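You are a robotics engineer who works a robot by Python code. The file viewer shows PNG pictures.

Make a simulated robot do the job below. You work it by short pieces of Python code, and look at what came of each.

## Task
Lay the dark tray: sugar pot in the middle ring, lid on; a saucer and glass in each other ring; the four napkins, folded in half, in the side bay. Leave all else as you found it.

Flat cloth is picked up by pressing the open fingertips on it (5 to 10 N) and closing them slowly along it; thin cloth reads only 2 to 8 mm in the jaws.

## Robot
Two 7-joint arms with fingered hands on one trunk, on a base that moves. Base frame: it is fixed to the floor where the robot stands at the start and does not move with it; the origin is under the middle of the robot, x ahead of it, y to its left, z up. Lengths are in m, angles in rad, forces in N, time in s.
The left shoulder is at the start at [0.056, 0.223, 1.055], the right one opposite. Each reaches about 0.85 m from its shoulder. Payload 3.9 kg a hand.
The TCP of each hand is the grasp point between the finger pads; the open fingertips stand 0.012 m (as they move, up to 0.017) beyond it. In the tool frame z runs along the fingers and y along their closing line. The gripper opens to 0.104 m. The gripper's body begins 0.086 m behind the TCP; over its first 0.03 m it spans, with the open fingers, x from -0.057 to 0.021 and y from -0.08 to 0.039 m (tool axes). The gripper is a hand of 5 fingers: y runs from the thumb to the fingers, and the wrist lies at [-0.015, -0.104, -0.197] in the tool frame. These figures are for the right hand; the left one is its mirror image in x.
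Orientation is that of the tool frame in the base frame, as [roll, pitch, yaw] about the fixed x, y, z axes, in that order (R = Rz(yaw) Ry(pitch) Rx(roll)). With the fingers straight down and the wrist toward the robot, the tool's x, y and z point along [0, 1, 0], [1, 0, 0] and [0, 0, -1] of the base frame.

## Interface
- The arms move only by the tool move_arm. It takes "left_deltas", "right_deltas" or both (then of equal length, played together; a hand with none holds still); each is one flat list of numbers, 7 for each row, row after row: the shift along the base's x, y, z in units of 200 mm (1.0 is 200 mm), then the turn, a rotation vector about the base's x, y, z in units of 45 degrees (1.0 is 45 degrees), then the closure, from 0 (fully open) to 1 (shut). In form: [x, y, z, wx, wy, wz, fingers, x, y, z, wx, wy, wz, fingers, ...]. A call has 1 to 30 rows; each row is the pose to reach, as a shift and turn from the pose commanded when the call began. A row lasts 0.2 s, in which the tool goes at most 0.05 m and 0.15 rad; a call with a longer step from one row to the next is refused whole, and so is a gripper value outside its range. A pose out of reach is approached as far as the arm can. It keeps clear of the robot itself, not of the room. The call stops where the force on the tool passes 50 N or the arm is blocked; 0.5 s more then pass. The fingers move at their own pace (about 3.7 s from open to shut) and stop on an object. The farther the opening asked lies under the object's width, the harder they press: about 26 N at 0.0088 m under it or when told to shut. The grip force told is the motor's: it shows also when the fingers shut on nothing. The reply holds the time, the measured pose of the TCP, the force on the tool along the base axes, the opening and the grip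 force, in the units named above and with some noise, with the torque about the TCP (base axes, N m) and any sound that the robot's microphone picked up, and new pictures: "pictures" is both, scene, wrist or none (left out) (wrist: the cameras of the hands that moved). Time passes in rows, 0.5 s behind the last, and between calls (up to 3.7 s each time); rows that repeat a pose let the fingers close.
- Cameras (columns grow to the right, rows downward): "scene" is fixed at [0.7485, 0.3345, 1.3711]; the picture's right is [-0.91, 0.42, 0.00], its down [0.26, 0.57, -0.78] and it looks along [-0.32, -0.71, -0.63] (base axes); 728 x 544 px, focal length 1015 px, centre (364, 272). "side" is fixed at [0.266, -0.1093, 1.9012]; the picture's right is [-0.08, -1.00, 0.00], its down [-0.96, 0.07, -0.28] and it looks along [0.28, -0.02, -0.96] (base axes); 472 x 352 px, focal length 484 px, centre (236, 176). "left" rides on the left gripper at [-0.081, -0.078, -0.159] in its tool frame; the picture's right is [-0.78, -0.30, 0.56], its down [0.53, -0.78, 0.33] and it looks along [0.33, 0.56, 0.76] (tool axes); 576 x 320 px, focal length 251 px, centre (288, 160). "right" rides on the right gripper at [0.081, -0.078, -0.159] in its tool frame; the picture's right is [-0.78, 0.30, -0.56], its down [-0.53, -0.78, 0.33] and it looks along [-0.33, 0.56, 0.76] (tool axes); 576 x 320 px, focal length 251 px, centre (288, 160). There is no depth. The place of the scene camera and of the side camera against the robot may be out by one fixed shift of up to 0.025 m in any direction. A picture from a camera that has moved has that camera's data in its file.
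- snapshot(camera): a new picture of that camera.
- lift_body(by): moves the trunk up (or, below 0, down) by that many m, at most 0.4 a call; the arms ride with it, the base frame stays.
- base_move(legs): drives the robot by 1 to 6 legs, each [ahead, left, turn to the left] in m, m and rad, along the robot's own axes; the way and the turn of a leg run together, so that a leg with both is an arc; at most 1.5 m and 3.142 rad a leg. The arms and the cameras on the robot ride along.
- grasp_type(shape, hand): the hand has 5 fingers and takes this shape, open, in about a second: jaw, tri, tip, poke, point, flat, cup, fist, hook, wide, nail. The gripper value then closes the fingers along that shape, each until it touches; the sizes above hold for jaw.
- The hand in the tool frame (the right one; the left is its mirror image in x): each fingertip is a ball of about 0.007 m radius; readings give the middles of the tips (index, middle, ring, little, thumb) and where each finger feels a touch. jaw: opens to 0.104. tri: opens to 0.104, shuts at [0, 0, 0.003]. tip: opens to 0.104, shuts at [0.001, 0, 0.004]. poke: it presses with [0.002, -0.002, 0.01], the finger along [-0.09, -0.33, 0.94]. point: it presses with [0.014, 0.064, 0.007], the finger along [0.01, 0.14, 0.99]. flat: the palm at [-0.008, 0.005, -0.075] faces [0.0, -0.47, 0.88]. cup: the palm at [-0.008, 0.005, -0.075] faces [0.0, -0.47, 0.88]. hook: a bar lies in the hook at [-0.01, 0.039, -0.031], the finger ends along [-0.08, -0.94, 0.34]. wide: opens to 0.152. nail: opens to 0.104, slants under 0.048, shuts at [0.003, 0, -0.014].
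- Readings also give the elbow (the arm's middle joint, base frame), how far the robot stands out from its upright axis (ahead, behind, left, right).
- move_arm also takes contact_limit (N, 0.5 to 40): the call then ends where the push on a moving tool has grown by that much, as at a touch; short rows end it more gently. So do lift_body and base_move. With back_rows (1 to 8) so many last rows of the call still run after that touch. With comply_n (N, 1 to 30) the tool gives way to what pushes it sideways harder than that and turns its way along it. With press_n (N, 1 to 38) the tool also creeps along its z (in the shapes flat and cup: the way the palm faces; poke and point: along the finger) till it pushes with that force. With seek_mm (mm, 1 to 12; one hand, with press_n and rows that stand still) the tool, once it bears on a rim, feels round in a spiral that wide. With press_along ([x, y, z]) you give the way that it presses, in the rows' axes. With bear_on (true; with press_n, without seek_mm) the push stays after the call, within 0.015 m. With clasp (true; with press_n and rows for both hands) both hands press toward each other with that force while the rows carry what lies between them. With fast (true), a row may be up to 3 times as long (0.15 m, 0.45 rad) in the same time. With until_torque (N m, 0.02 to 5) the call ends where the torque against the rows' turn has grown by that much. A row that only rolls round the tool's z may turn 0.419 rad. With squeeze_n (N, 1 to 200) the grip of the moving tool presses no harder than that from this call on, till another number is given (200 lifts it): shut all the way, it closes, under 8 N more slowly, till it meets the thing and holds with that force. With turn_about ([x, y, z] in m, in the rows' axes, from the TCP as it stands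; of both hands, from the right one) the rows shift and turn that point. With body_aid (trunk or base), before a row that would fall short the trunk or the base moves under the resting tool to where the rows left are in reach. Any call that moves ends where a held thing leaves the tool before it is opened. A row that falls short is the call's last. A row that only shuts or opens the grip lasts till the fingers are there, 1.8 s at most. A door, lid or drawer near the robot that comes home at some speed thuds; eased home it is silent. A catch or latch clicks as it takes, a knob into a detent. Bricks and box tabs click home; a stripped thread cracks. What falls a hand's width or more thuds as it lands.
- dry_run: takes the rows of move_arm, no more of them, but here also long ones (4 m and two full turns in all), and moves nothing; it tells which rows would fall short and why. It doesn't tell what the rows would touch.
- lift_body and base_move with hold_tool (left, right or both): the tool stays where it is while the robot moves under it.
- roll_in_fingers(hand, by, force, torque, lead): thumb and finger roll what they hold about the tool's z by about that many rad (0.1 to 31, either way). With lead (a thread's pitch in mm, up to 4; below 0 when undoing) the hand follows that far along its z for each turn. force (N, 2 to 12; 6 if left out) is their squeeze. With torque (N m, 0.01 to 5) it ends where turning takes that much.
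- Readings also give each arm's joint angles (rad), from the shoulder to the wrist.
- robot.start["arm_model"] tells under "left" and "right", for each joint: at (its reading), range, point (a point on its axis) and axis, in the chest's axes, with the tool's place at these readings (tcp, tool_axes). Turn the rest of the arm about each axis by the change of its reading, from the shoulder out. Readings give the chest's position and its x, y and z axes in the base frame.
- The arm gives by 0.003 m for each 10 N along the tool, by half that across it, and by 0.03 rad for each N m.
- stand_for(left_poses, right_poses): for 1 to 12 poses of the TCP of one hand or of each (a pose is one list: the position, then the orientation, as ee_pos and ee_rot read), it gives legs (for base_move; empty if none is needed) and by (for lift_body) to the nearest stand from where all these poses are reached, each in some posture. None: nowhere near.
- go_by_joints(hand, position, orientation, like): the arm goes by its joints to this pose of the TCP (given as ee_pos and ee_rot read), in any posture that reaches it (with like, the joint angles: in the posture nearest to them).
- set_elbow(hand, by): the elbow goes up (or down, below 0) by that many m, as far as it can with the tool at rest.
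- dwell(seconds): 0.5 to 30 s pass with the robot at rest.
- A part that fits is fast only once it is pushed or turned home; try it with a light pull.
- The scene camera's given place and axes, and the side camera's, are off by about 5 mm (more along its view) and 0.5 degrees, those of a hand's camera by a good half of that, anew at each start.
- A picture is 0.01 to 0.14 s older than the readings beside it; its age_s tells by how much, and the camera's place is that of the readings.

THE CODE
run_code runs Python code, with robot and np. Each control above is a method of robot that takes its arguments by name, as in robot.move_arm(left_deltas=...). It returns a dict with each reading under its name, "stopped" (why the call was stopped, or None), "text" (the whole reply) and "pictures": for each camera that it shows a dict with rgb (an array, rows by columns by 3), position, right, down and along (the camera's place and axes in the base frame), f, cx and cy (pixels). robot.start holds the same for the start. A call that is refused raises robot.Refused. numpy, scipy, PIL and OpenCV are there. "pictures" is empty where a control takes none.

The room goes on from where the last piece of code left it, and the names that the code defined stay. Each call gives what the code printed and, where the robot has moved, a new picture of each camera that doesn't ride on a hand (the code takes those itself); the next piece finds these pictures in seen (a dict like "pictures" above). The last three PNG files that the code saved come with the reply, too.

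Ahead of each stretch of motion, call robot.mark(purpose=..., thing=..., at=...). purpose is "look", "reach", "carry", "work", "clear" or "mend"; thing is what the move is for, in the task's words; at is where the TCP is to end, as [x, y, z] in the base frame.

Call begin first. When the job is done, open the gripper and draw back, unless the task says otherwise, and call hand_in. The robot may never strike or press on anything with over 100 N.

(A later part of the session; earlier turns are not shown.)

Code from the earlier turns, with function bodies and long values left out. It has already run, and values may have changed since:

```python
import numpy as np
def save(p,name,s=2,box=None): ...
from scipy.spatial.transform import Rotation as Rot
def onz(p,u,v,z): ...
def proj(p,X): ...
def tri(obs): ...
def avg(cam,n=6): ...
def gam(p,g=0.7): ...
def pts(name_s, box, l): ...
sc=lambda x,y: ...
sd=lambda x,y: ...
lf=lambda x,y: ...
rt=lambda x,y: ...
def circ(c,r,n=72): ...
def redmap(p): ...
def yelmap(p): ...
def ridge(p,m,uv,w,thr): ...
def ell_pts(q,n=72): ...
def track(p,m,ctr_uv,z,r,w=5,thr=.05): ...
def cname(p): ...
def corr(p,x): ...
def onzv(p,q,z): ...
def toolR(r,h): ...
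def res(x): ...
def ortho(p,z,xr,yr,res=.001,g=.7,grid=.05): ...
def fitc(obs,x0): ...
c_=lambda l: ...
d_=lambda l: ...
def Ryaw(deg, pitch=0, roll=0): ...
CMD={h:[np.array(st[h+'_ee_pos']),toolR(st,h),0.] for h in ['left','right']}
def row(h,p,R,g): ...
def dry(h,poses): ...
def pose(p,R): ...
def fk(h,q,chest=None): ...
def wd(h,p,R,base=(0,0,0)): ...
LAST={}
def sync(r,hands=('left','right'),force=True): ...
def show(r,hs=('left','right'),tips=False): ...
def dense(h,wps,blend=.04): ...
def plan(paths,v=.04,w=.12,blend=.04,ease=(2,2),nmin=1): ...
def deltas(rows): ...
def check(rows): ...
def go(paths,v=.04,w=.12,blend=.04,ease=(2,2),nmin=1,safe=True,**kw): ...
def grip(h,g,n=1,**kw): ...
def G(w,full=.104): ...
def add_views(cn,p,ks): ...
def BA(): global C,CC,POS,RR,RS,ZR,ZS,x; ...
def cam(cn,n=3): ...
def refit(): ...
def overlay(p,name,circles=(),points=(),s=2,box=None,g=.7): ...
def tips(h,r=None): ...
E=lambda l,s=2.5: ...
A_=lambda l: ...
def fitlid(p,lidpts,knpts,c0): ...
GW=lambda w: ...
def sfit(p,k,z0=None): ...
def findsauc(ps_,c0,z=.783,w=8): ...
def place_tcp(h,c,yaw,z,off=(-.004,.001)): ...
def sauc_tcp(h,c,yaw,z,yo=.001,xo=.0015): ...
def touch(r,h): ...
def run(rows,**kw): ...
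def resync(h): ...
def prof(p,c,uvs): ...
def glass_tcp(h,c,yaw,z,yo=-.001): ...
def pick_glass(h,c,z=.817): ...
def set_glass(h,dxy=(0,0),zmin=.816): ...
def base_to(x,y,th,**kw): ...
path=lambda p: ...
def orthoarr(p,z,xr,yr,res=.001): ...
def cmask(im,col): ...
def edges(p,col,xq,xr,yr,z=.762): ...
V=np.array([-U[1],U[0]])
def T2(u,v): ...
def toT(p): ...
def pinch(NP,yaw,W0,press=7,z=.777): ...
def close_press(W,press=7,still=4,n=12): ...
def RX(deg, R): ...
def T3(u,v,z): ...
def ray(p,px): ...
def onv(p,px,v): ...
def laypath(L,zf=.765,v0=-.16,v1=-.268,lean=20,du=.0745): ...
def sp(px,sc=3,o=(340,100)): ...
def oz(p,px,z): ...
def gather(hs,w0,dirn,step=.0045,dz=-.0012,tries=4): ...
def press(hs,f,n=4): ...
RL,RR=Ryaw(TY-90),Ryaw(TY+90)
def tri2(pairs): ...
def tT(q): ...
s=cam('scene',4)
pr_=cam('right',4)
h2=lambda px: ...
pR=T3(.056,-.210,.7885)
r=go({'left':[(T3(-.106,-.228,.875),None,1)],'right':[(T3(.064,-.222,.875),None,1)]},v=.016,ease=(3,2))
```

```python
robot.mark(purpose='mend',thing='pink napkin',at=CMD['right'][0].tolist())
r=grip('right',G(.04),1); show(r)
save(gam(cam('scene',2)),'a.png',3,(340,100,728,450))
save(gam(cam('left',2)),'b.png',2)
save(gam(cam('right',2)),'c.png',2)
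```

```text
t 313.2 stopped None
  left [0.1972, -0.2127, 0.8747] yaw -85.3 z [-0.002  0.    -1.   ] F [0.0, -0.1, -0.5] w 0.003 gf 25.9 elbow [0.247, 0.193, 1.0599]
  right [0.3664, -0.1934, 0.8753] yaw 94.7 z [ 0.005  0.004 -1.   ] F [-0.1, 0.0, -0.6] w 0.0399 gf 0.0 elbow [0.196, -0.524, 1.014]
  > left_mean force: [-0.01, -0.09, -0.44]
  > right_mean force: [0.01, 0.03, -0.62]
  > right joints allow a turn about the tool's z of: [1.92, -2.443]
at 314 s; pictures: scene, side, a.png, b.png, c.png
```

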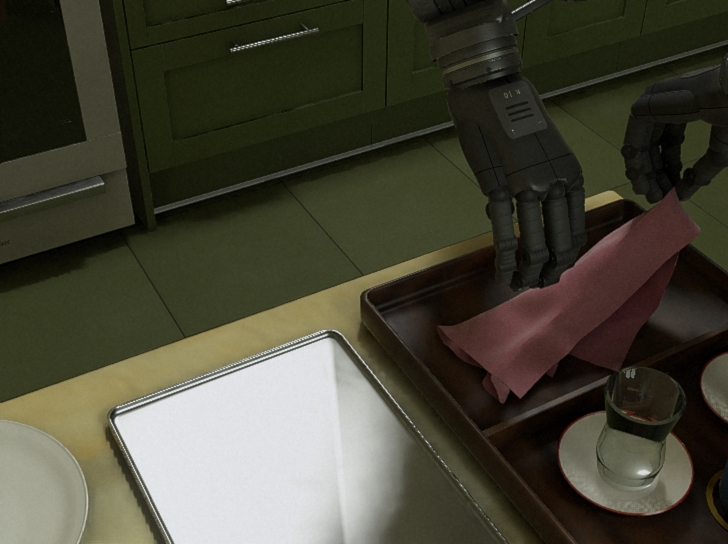

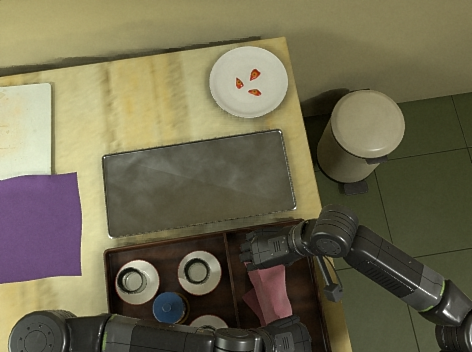

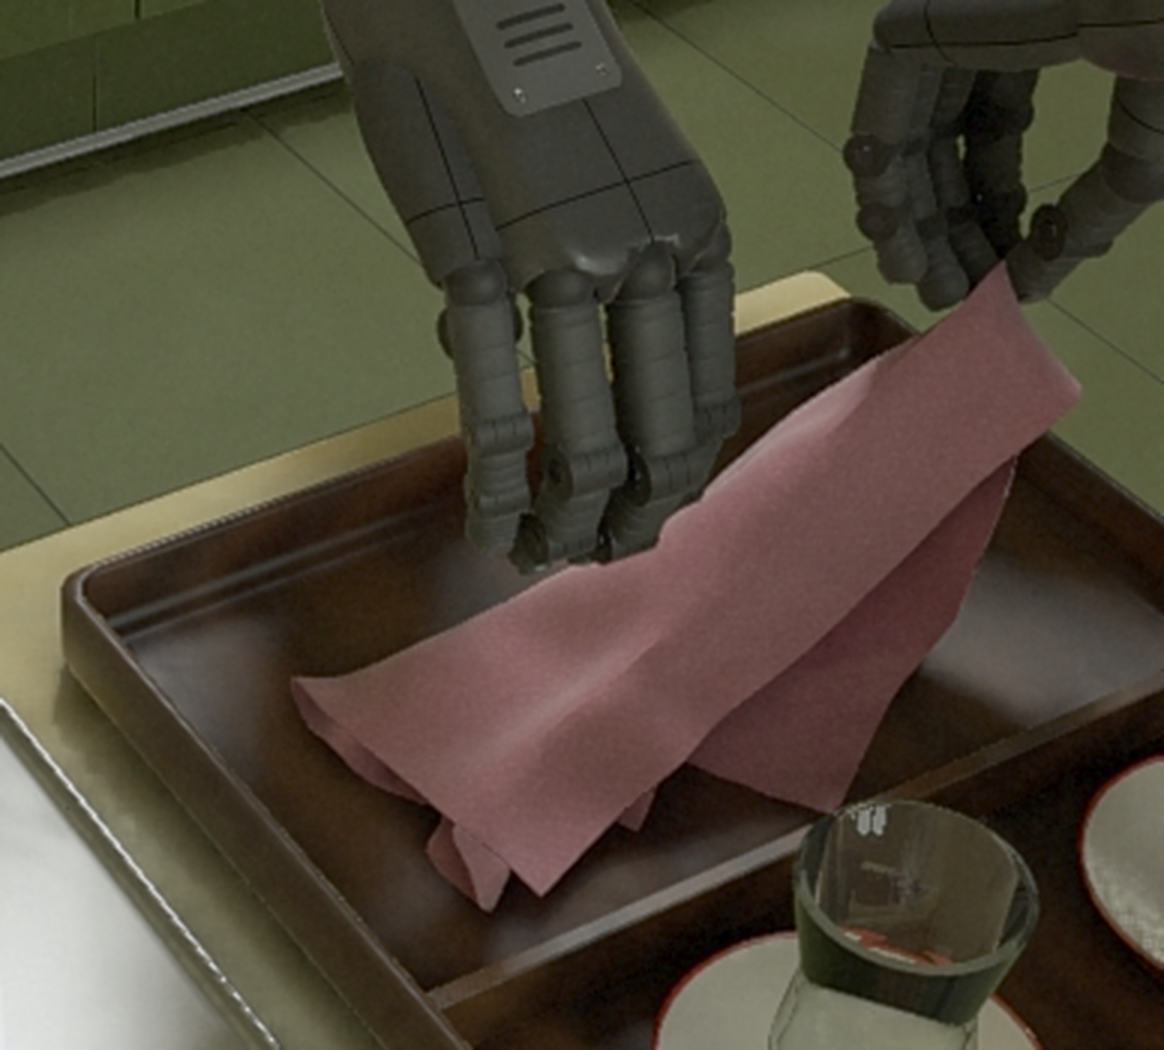

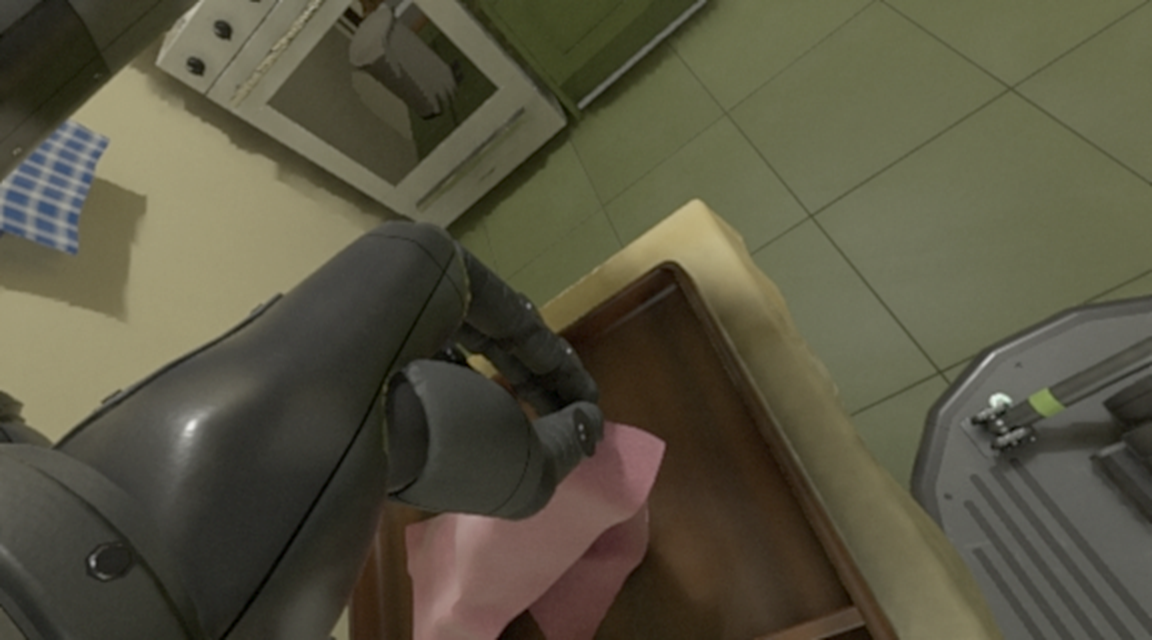

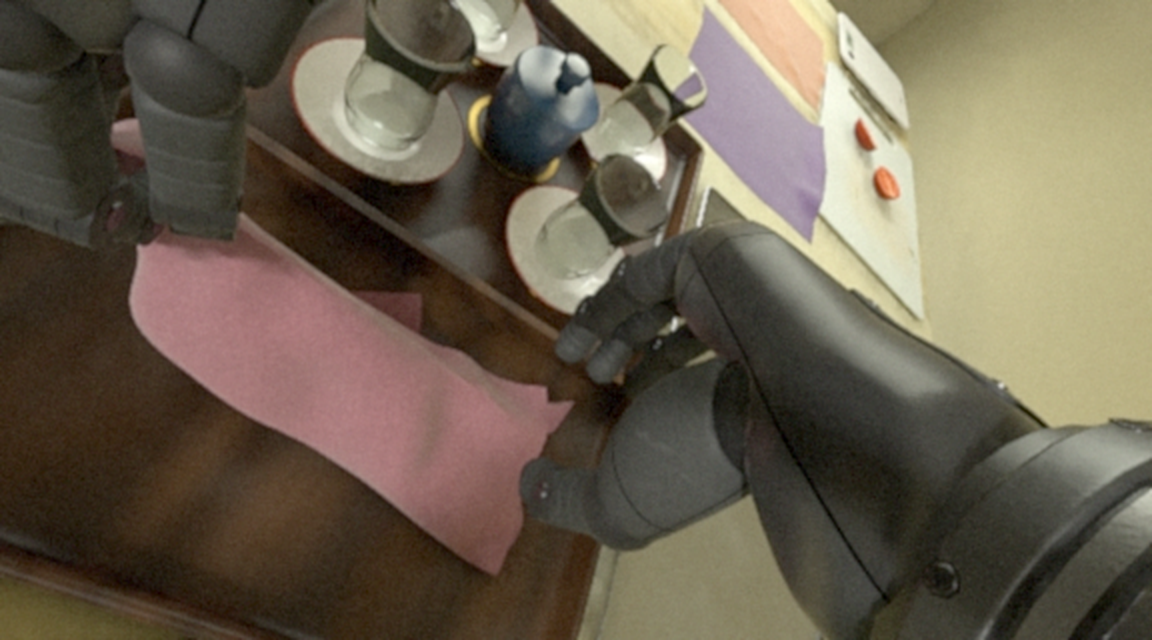

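```python
resync('left'); resync('right')
def RV(deg,R): # lean about the tray's v axis; deg>0 points the fingers toward -u
    return Rot.from_rotvec(np.r_[V[:2],0]*np.radians(deg)).as_matrix()@R
print(RV(30,RR)[:,2])
P={'left':[(T3(-.07,-.235,.97),None,1),(T3(-.04,-.235,1.095),RL,1)],'right':[(T3(.13,-.23,.92),RV(10,RR),G(.06)),(T3(.17,-.235,.95),RV(25,RR),G(.07))]}
rows=plan(P,v=.025,blend=.03,ease=(2,3)); print(check(rows))
robot.mark(purpose='mend',thing='pink napkin',at=T3(-.04,-.235,1.095).tolist())
r=go(P,v=.025,blend=.03,ease=(2,3)); show(r)
save(gam(cam('scene',2)),'a.png',2.5,(300,0,728,450))
save(gam(cam('left',2)),'b.png',2)
save(gam(cam('right',2)),'c.png',2)
```

```text
[-0.49842424 -0.03966452 -0.8660254 ]
(12, ['every row is in reach'])
t 317.1 stopped None
  left [0.2645, -0.2148, 1.0953] yaw -85.4 z [ 0.004 -0.003 -1.   ] F [-0.2, -0.4, -0.6] w 0.003 gf 26.1 elbow [0.23, 0.166, 1.168]
  right [0.4732, -0.1995, 0.95] yaw 94.2 z [-0.426 -0.034 -0.904] F [0.1, 0.1, -0.8] w 0.0688 gf 0.0 elbow [0.281, -0.35, 1.075]
  > left joints allow a turn about the tool's z of: [1.222, -1.92]
  > right joints allow a turn about the tool's z of: [2.618, 0.0]
at 321 s; pictures: scene, side, a.png, b.png, c.png
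```

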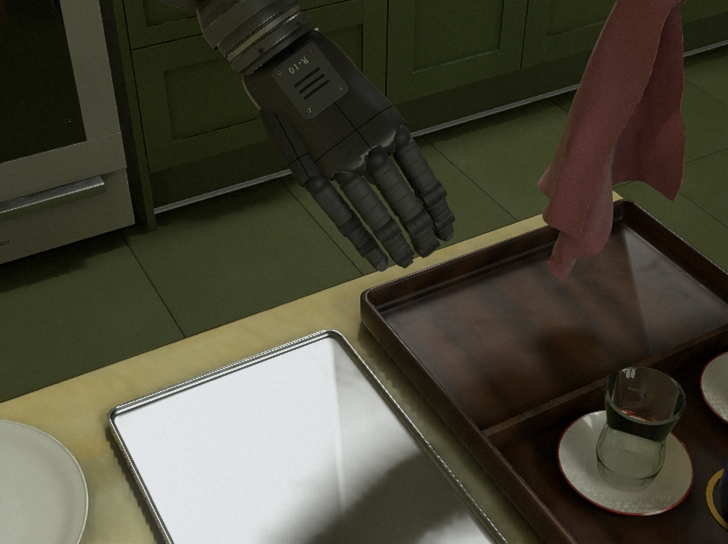

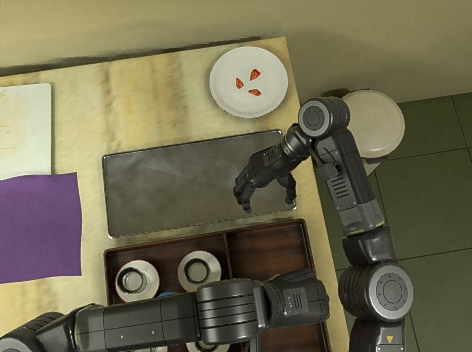

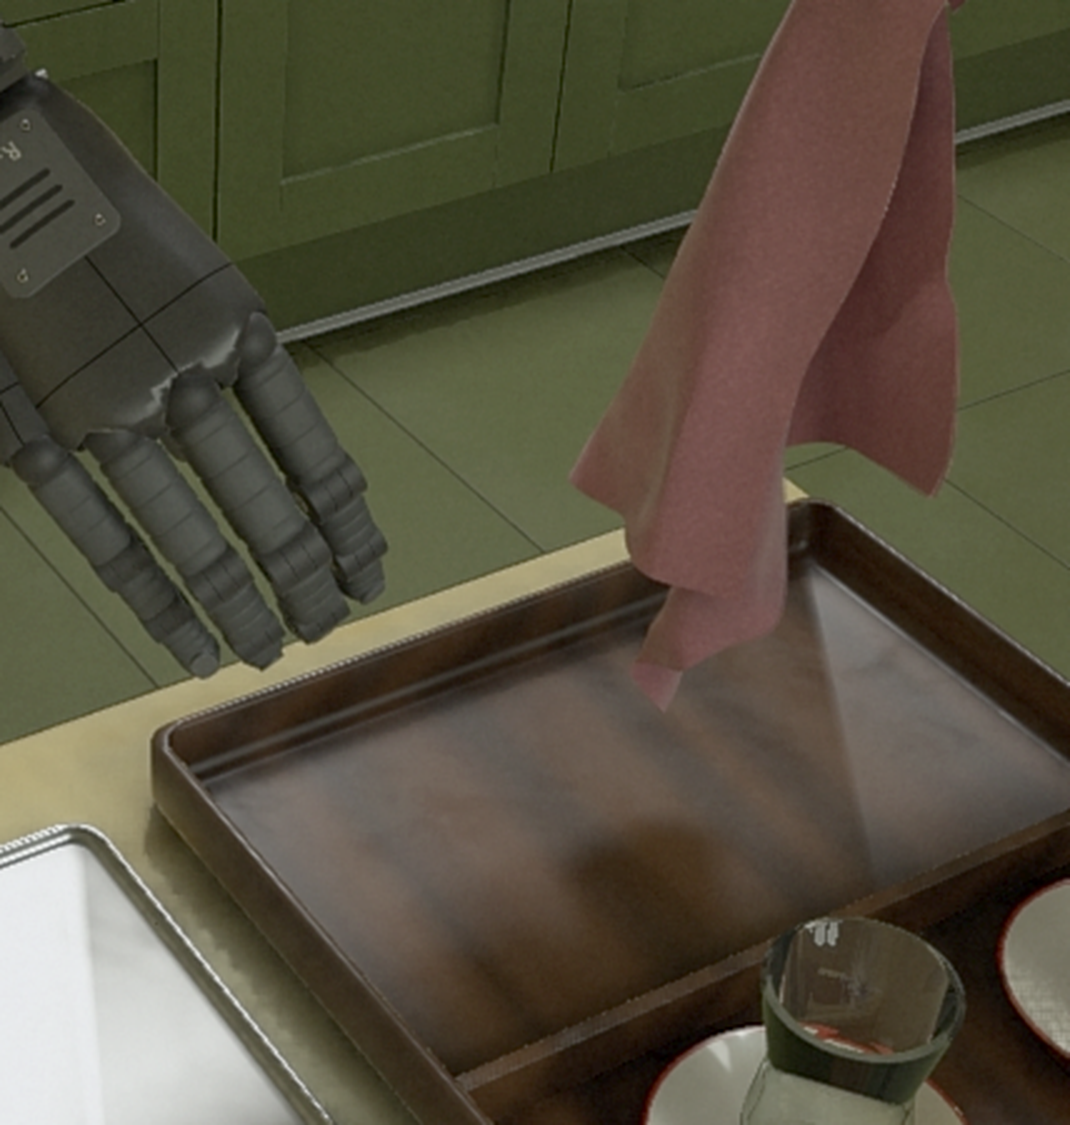

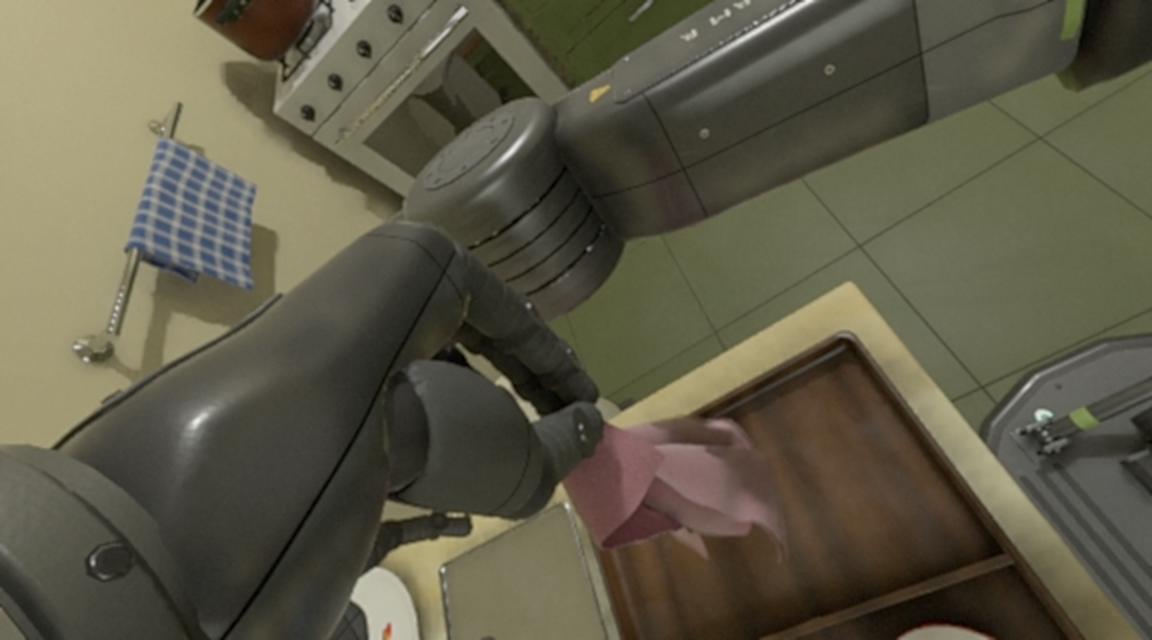

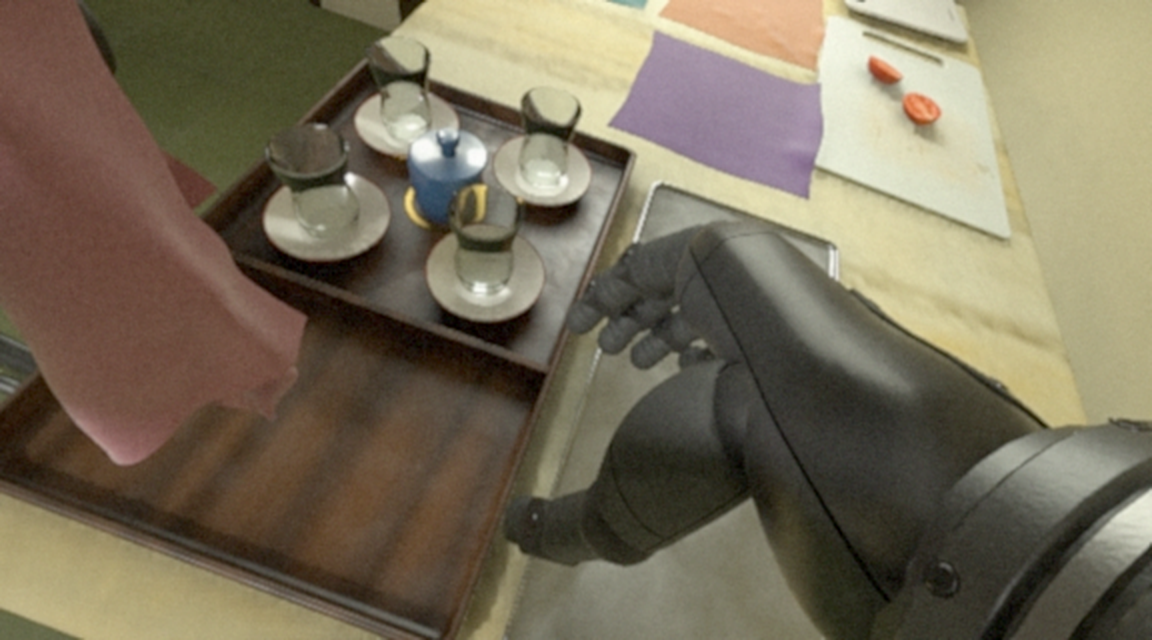

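```python
s=cam('scene',3); pl_=cam('left',3); pr_=cam('right',3)
save(gam(s),'a.png',3.5,(480,0,728,300))
save(gam(pl_),'b.png',7,(270,190,420,300))
save(gam(pr_),'c.png',4,(0,0,220,250))
```

```text
at 321 s; pictures: a.png, b.png, c.png
```

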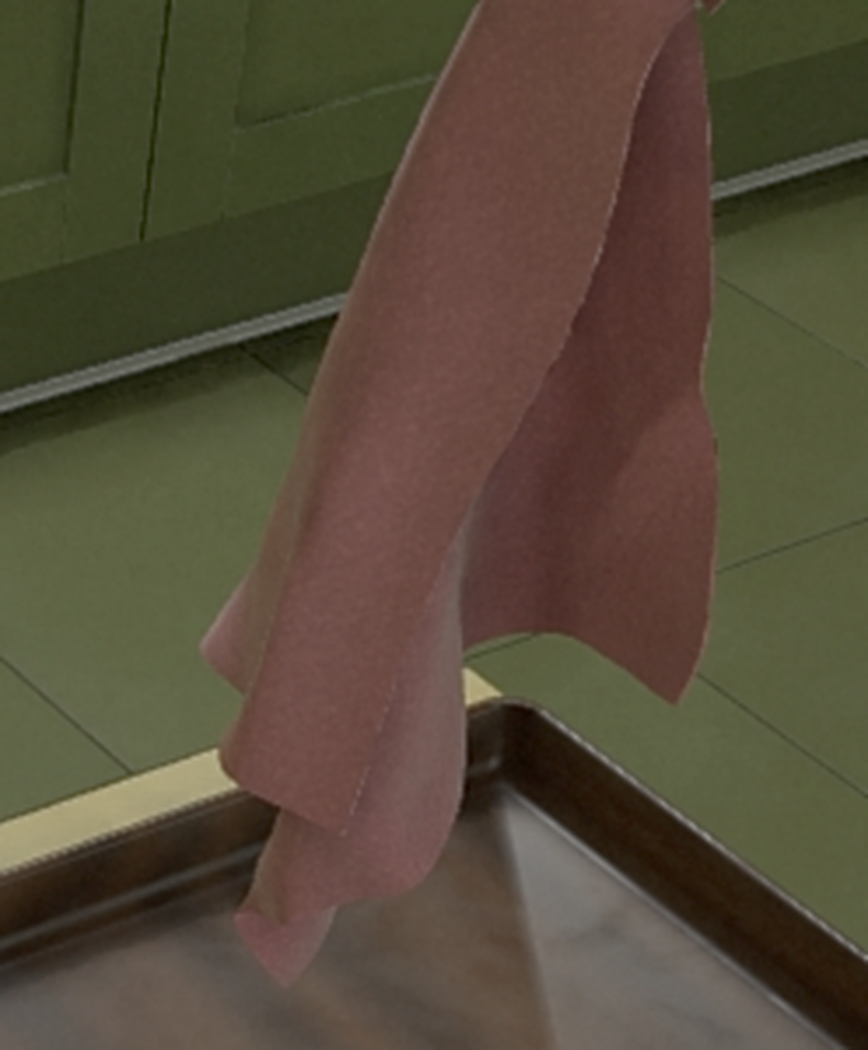

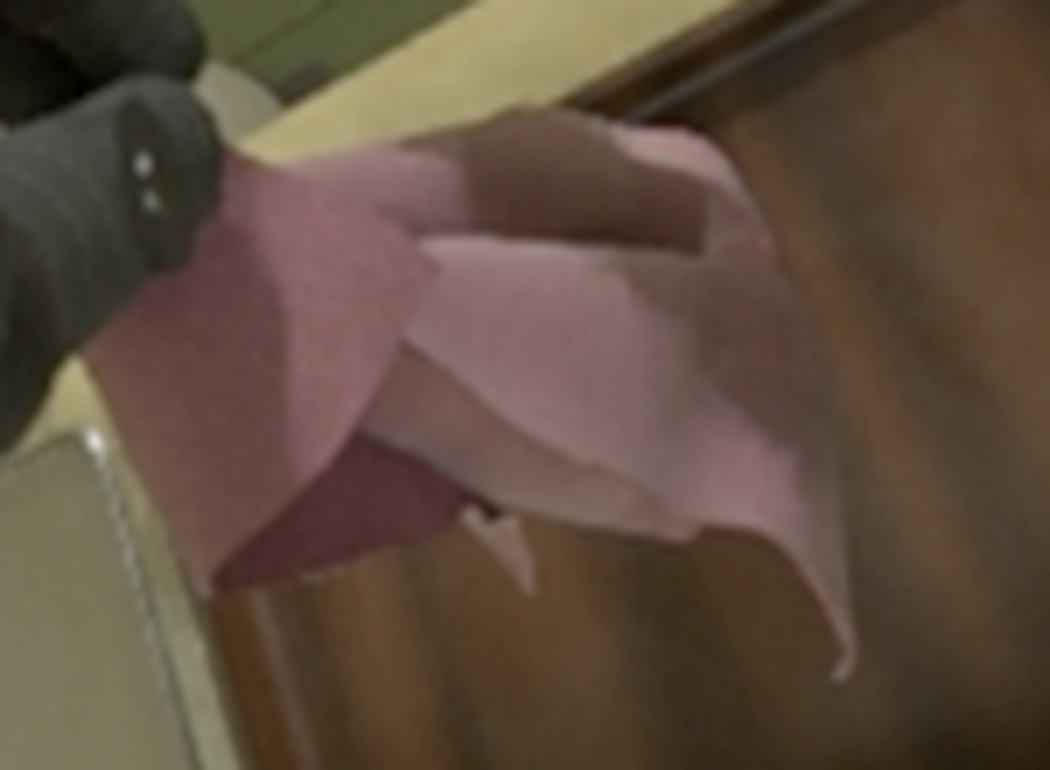

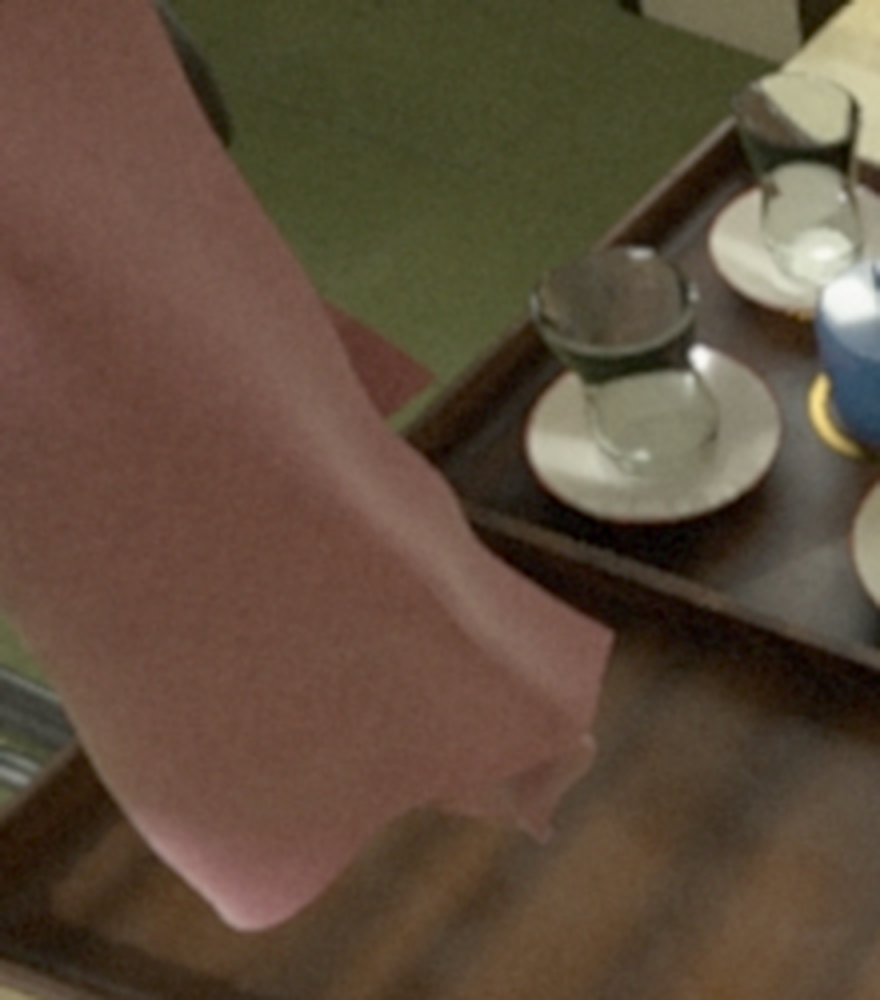

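```python
S=lambda px:sp(px,3.5,(480,0)); Rr=lambda px:sp(px,4,(0,0)); Ll=lambda px:sp(px,7,(270,190))
for n,prs in (('B',[(s,S((345,833))),(pr_,Rr((613,632)))]),('C',[(s,S((285,985))),(pr_,Rr((548,842))),(pl_,Ll((532,597)))]),('D',[(s,S((678,705))),(pr_,Rr((433,378))),(pl_,Ll((840,680)))]),('lobe',[(s,S((203,650))),(pr_,Rr((245,930)))])):
    q,e=tri2(prs); print(n,tT(q),e)
def curve3(p1,pts1,p2,pts2):
    # for each point of curve 1, the best match on the polyline 2
    pts2=np.array(pts2,float); d=np.concatenate([np.linspace(a,b,20) for a,b in zip(pts2[:-1],pts2[1:])])
    for a in pts1:
        res=[tri2([(p1,a),(p2,b)]) for b in d]; i=int(np.argmin([x[1][0] for x in res])); print(tT(res[i][0]),res[i][1][0],d[i].round())
curve3(s,[S(x) for x in ((345,833),(375,730),(410,620),(455,530),(520,420),(580,310),(620,170))],pr_,[Rr(x) for x in ((613,632),(540,590),(475,535),(440,480),(385,420),(325,300),(240,170),(150,0))])
print('D edge')
curve3(s,[S(x) for x in ((678,705),(708,620),(717,480),(702,385),(712,220))],pl_,[Ll(x) for x in ((840,680),(850,640),(800,550),(750,525),(690,520),(600,465),(500,415),(405,335))])
print(tT(np.array(LAST['r']['left_ee_pos'])))
```

```text
B [ 0.0212 -0.2079  0.8823] [0.0003 0.0003]
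C [ 0.0248 -0.2286  0.832 ] [0.01   0.0265 0.0222]
D [-0.0375 -0.1739  0.9188] [0.0002 0.0014 0.0014]
lobe [-0.0125 -0.3017  0.8672] [0.0023 0.0023]
[ 0.0212 -0.2079  0.8823] 0.0003 [153. 158.]
[ 0.0127 -0.2135  0.9041] 0.0002 [136. 148.]
[ 0.0056 -0.2158  0.9301] 0.0001 [117. 130.]
[-0.001  -0.2136  0.9528] 0.0001 [ 99. 109.]
[-0.0075 -0.2072  0.9816] 0.0 [80. 73.]
[-0.0139 -0.2027  1.0082] 0.0001 [55. 33.]
[-0.0144 -0.2024  1.0343] 0.0055 [37. -0.]
D edge
[-0.0384 -0.1747  0.9178] 0.0 [390. 284.]
[-0.0452 -0.178   0.9361] 0.0 [390. 280.]
[-0.0504 -0.1888  0.9642] 0.0001 [383. 268.]
[-0.0452 -0.1941  0.9863] 0.0 [369. 264.]
[-0.0453 -0.2014  1.0216] 0.0001 [353. 255.]
[-0.0395 -0.2352  1.0953]
at 321 s; pictures: none, as the robot has not moved
```

```python
for n,prs in (('C s+l',[(s,S((285,985))),(pl_,Ll((532,597)))]),('C s+r',[(s,S((285,985))),(pr_,Rr((548,842)))]),('c2 s+l',[(s,S((237,918))),(pl_,Ll((465,515)))]),('c2 s+r',[(s,S((237,918))),(pr_,Rr((590,745)))]),('Bf s+r',[(s,S((223,765))),(pr_,Rr((590,745)))])):
    q,e=tri2(prs); print(n,tT(q),e)
def pj(p,q):
    d=np.array(q)-p['position']; z=d@p['along']; return np.array([p['cx']+p['f']*(d@p['right'])/z,p['cy']+p['f']*(d@p['down'])/z])
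from PIL import Image, ImageDraw
def epi(p1,pts,p2,box,sc,fn,zs=np.arange(.77,.95,.01)):
    im=Image.fromarray(gam(p2)['rgb']).crop(box); im=im.resize((int(im.width*sc),int(im.height*sc)),Image.BICUBIC); dr=ImageDraw.Draw(im)
    for k,a in enumerate(pts):
        col=['yellow','cyan','lime','white','orange','red','blue'][k%7]
        for z in zs:
            x=(pj(p2,oz(p1,a,z))+.5-box[:2])*sc; dr.ellipse([x[0]-2,x[1]-2,x[0]+2,x[1]+2],fill=col)
            if round(z*100)%4==0: dr.text((x[0]+4,x[1]),'%.2f'%z,fill=col)
    im.save(fn)
pts=[S(x) for x in ((285,985),(237,918),(223,765),(415,885),(345,833))]
epi(s,pts,pr_,(20,100,220,260),5,'a.png'); epi(s,pts,pl_,(270,190,420,300),7,'b.png')
```

```text
C s+l [ 0.0346 -0.209   0.8439] [0.0027 0.0027]
C s+r [-0.0026 -0.2462  0.8   ] [0.001 0.001]
c2 s+l [ 0.0376 -0.2271  0.8534] [0.0041 0.0041]
c2 s+r [ 0.023  -0.2301  0.8472] [0.0066 0.0066]
Bf s+r [ 0.0344 -0.2388  0.8853] [0.0012 0.0012]
at 321 s; pictures: a.png, b.png
```

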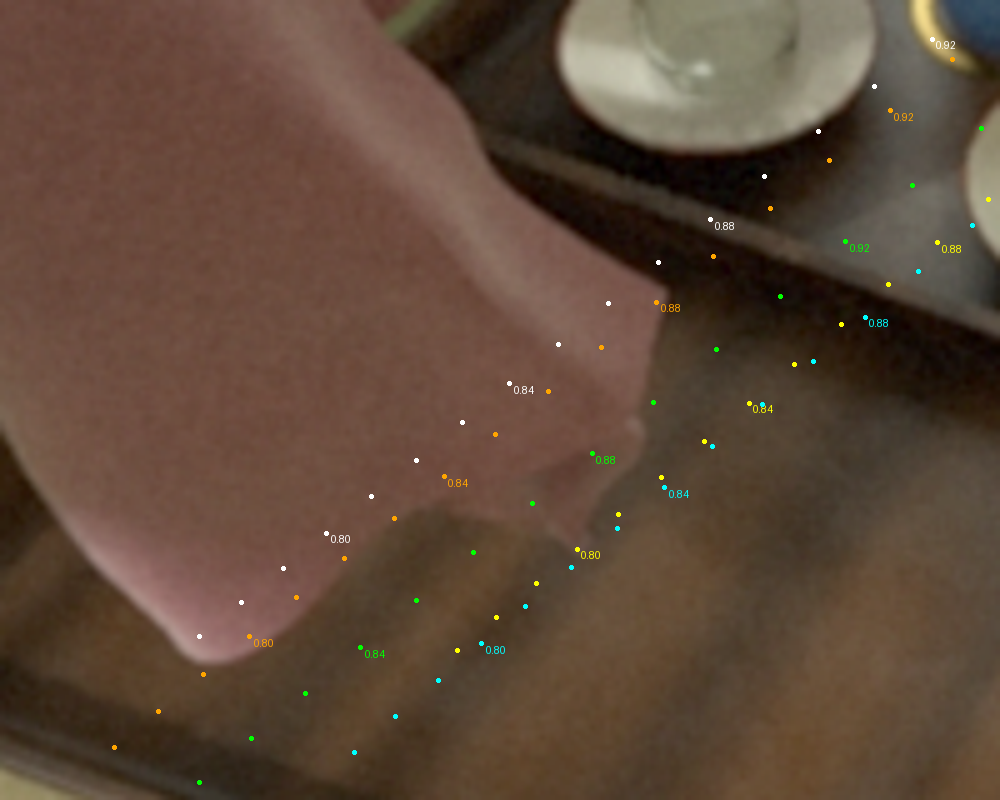

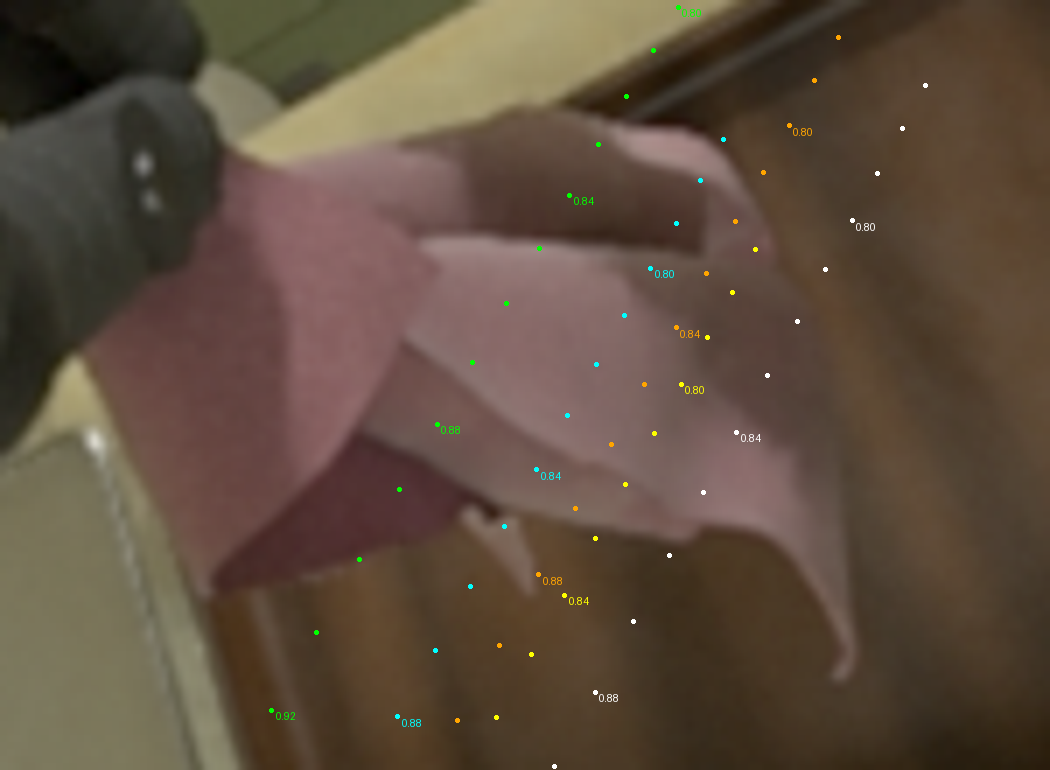

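```python
def RZ(deg,R): return Rot.from_euler('z',deg,degrees=True).as_matrix()@R
pl=np.array(LAST['r']['left_ee_pos']); G0=T3(.014,-.238,.903)
resync('left'); resync('right')
for dl in (0,-30,-50,-65):
    for tilt in (55,70,85):
        Rz_=Rot.from_euler('z',dl,degrees=True).as_matrix()
        g=pl+Rz_@(G0-pl); Rg=RZ(dl,RV(tilt,RR))
        P={'left':[(pl,RZ(dl,RL),1)],'right':[(g-Rg[:,2]*.08,Rg,G(.07)),(g,Rg,G(.07))]}
        rows=plan(P,v=.05,w=.15,blend=.02,ease=(0,0)); n,t=check(rows); print(dl,tilt,n,str(t)[:230])
```

```text
0 55 6 ['every row is in reach']
0 70 7 ['right hand would fall short: row 2, 3, 4, 5, 6 (row 2: joint 6 at its end (1 is at the shoulder); short by 0.014 m and 0.14 rad; another posture of the arm reaches the last pose; with body_aid the robot looks for a place from wh
0 85 9 ['right hand would fall short: row 1, 2, 3, 4, 5, 6, 7, 8, 9 (row 1: joint 6 at its end (1 is at the shoulder); short by 0.003 m and 0.035 rad; another posture of the arm reaches the last pose; with body_aid the robot looks for a 
-30 55 7 ['every row is in reach']
-30 70 8 ['every row is in reach']
-30 85 10 ['every row is in reach']
-50 55 9 ['every row is in reach']
-50 70 10 ['every row is in reach']
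-50 85 11 ['every row is in reach']
-65 55 10 ['every row is in reach']
-65 70 11 ['every row is in reach']
-65 85 12 ['every row is in reach']
at 321 s; pictures: scene, side
```

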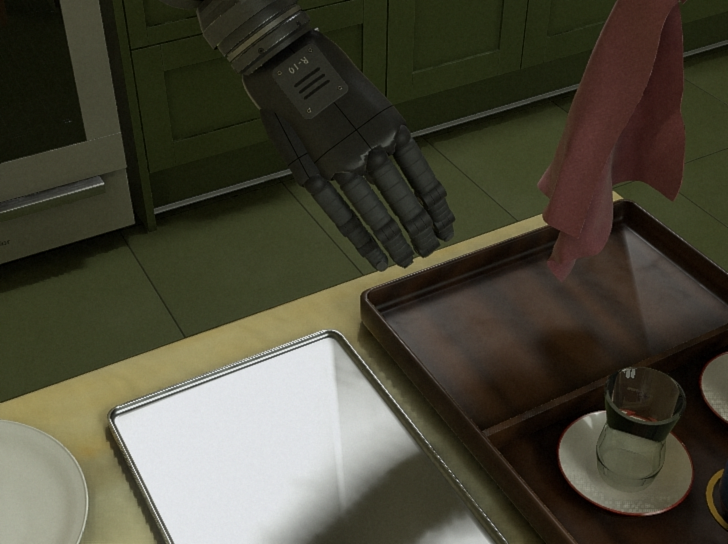

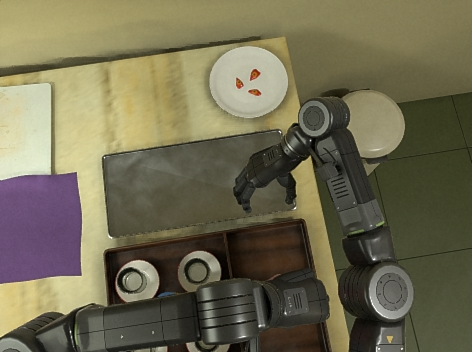

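```python
Rg=RV(56,RR); g=T3(.013,-.24,.905)
robot.mark(purpose='mend',thing='pink napkin',at=g.tolist())
r=go({'right':[(g-Rg[:,2]*.075,Rg,G(.08)),(g,Rg,G(.08))]},v=.02,w=.1,blend=.03,ease=(2,4)); show(r)
save(gam(cam('scene',1)),'a.png',3,(400,0,728,330))
save(gam(cam('left',1)),'b.png',5,(240,170,440,320))
save(gam(cam('right',1)),'c.png',2)
```

```text
t 324.9 stopped None
  left [0.2643, -0.215, 1.095] yaw -85.4 z [ 0.004 -0.003 -1.   ] F [0.2, -0.1, -0.5] w 0.003 gf 25.8 elbow [0.231, 0.166, 1.167]
  right [0.3173, -0.2141, 0.9048] yaw 94.8 z [-0.826 -0.067 -0.56 ] F [0.5, 0.5, -0.7] w 0.0802 gf 0.1 elbow [0.241, -0.466, 1.033]
  > right joints allow a turn about the tool's z of: [2.094, -0.349]
at 325 s; pictures: scene, side, a.png, b.png, c.png
```

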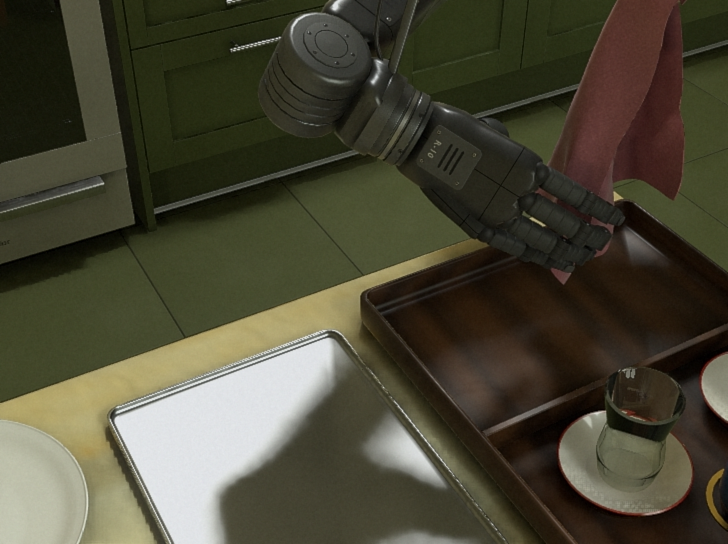

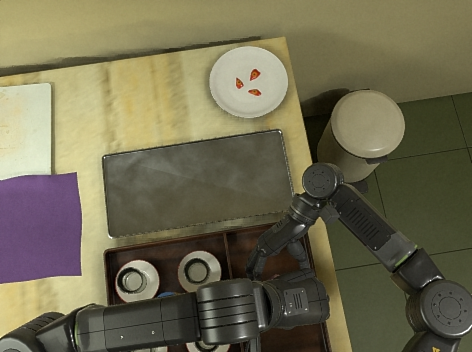

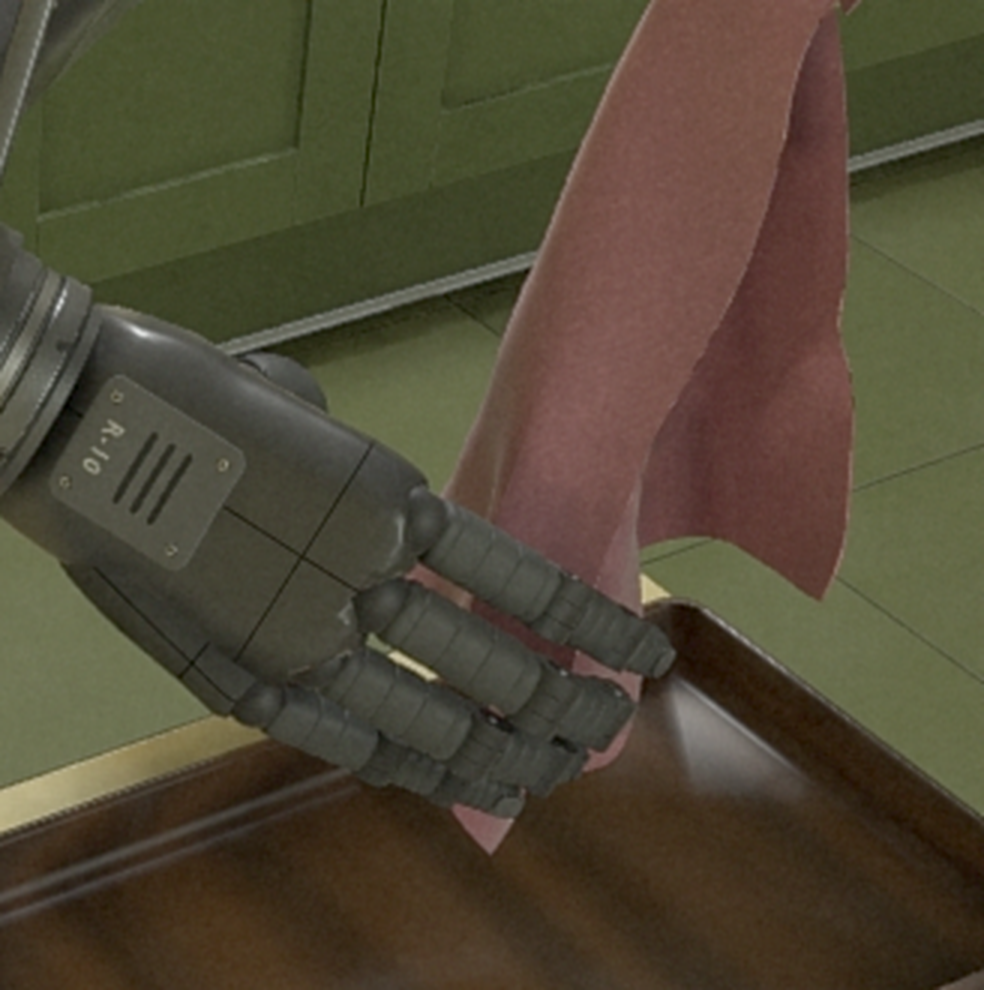

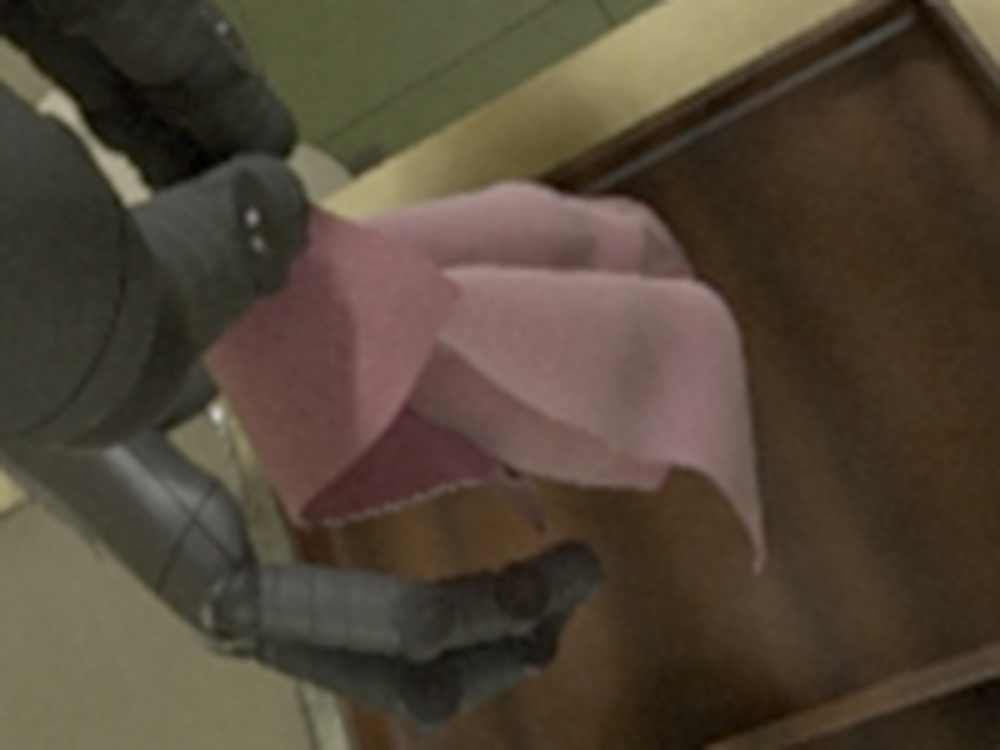

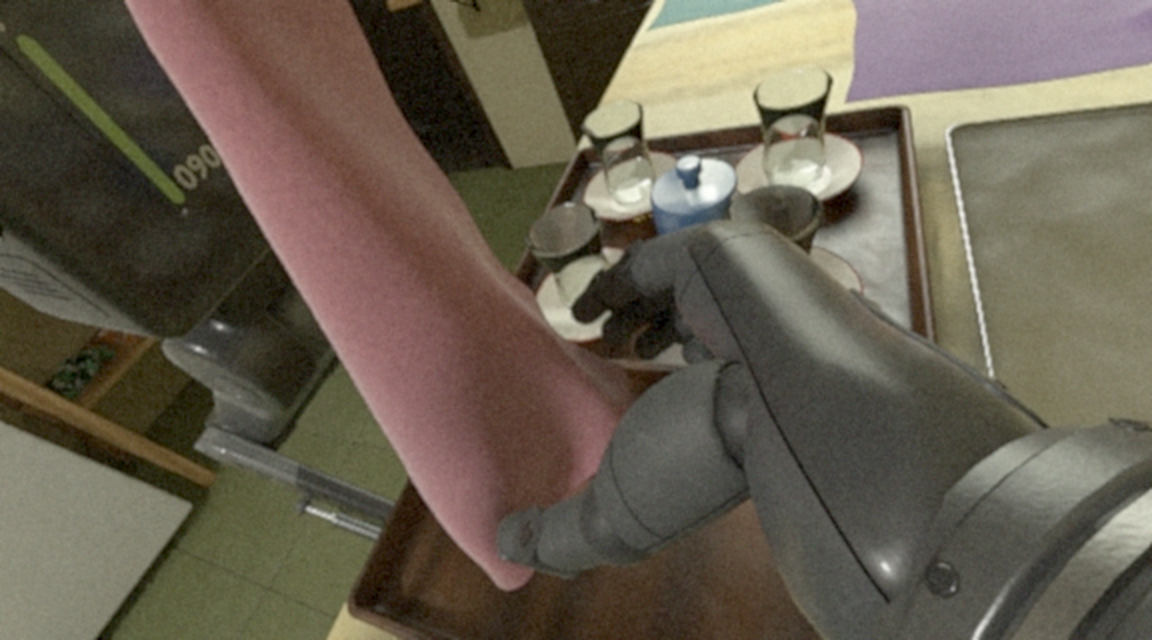

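```python
p0=CMD['right'][0].copy(); n=16
rows={'right':[(p0-np.r_[V,0]*.008*min(1,(i+1)/8),Rg,G(max(0,.08*(1-(i+1)/n)))) for i in range(n+2)]}
r=run(rows); show(r,tips=True)
save(gam(cam('scene',1)),'a.png',3,(400,0,728,330))
save(gam(cam('left',1)),'b.png',5,(240,170,440,320))
save(gam(cam('right',1)),'c.png',2)
```

```text
t 329.3 stopped None
  left [0.2642, -0.215, 1.0949] yaw -85.4 z [ 0.004 -0.003 -1.   ] F [0.2, -0.1, -0.7] w 0.003 gf 26.2 elbow [0.231, 0.166, 1.167]
   tips [[-0.0014, 0.0098, 0.0035], [0.0104, 0.0069, 0.0034], [0.0274, 0.0038, 0.0001], [0.0423, 0.0058, -0.0123], [0.0009, -0.003, 0.0002]]
  right [0.3181, -0.2219, 0.9045] yaw 94.8 z [-0.826 -0.067 -0.56 ] F [0.7, 0.2, -1.0] w 0.0057 gf 26.0 elbow [0.239, -0.469, 1.033]
   tips [[0.004, 0.011, 0.0038], [-0.0095, 0.0082, 0.0026], [-0.0265, 0.0036, 0.0005], [-0.0418, 0.0067, -0.0117], [0.0011, -0.0016, -0.0012]]
  > left_mean force: [0.19, -0.07, -0.66]
  > right_mean force: [0.74, 0.19, -1.03]
  > right joints allow a turn about the tool's z of: [2.269, -0.349]
at 331 s; pictures: scene, side, a.png, b.png, c.png
```

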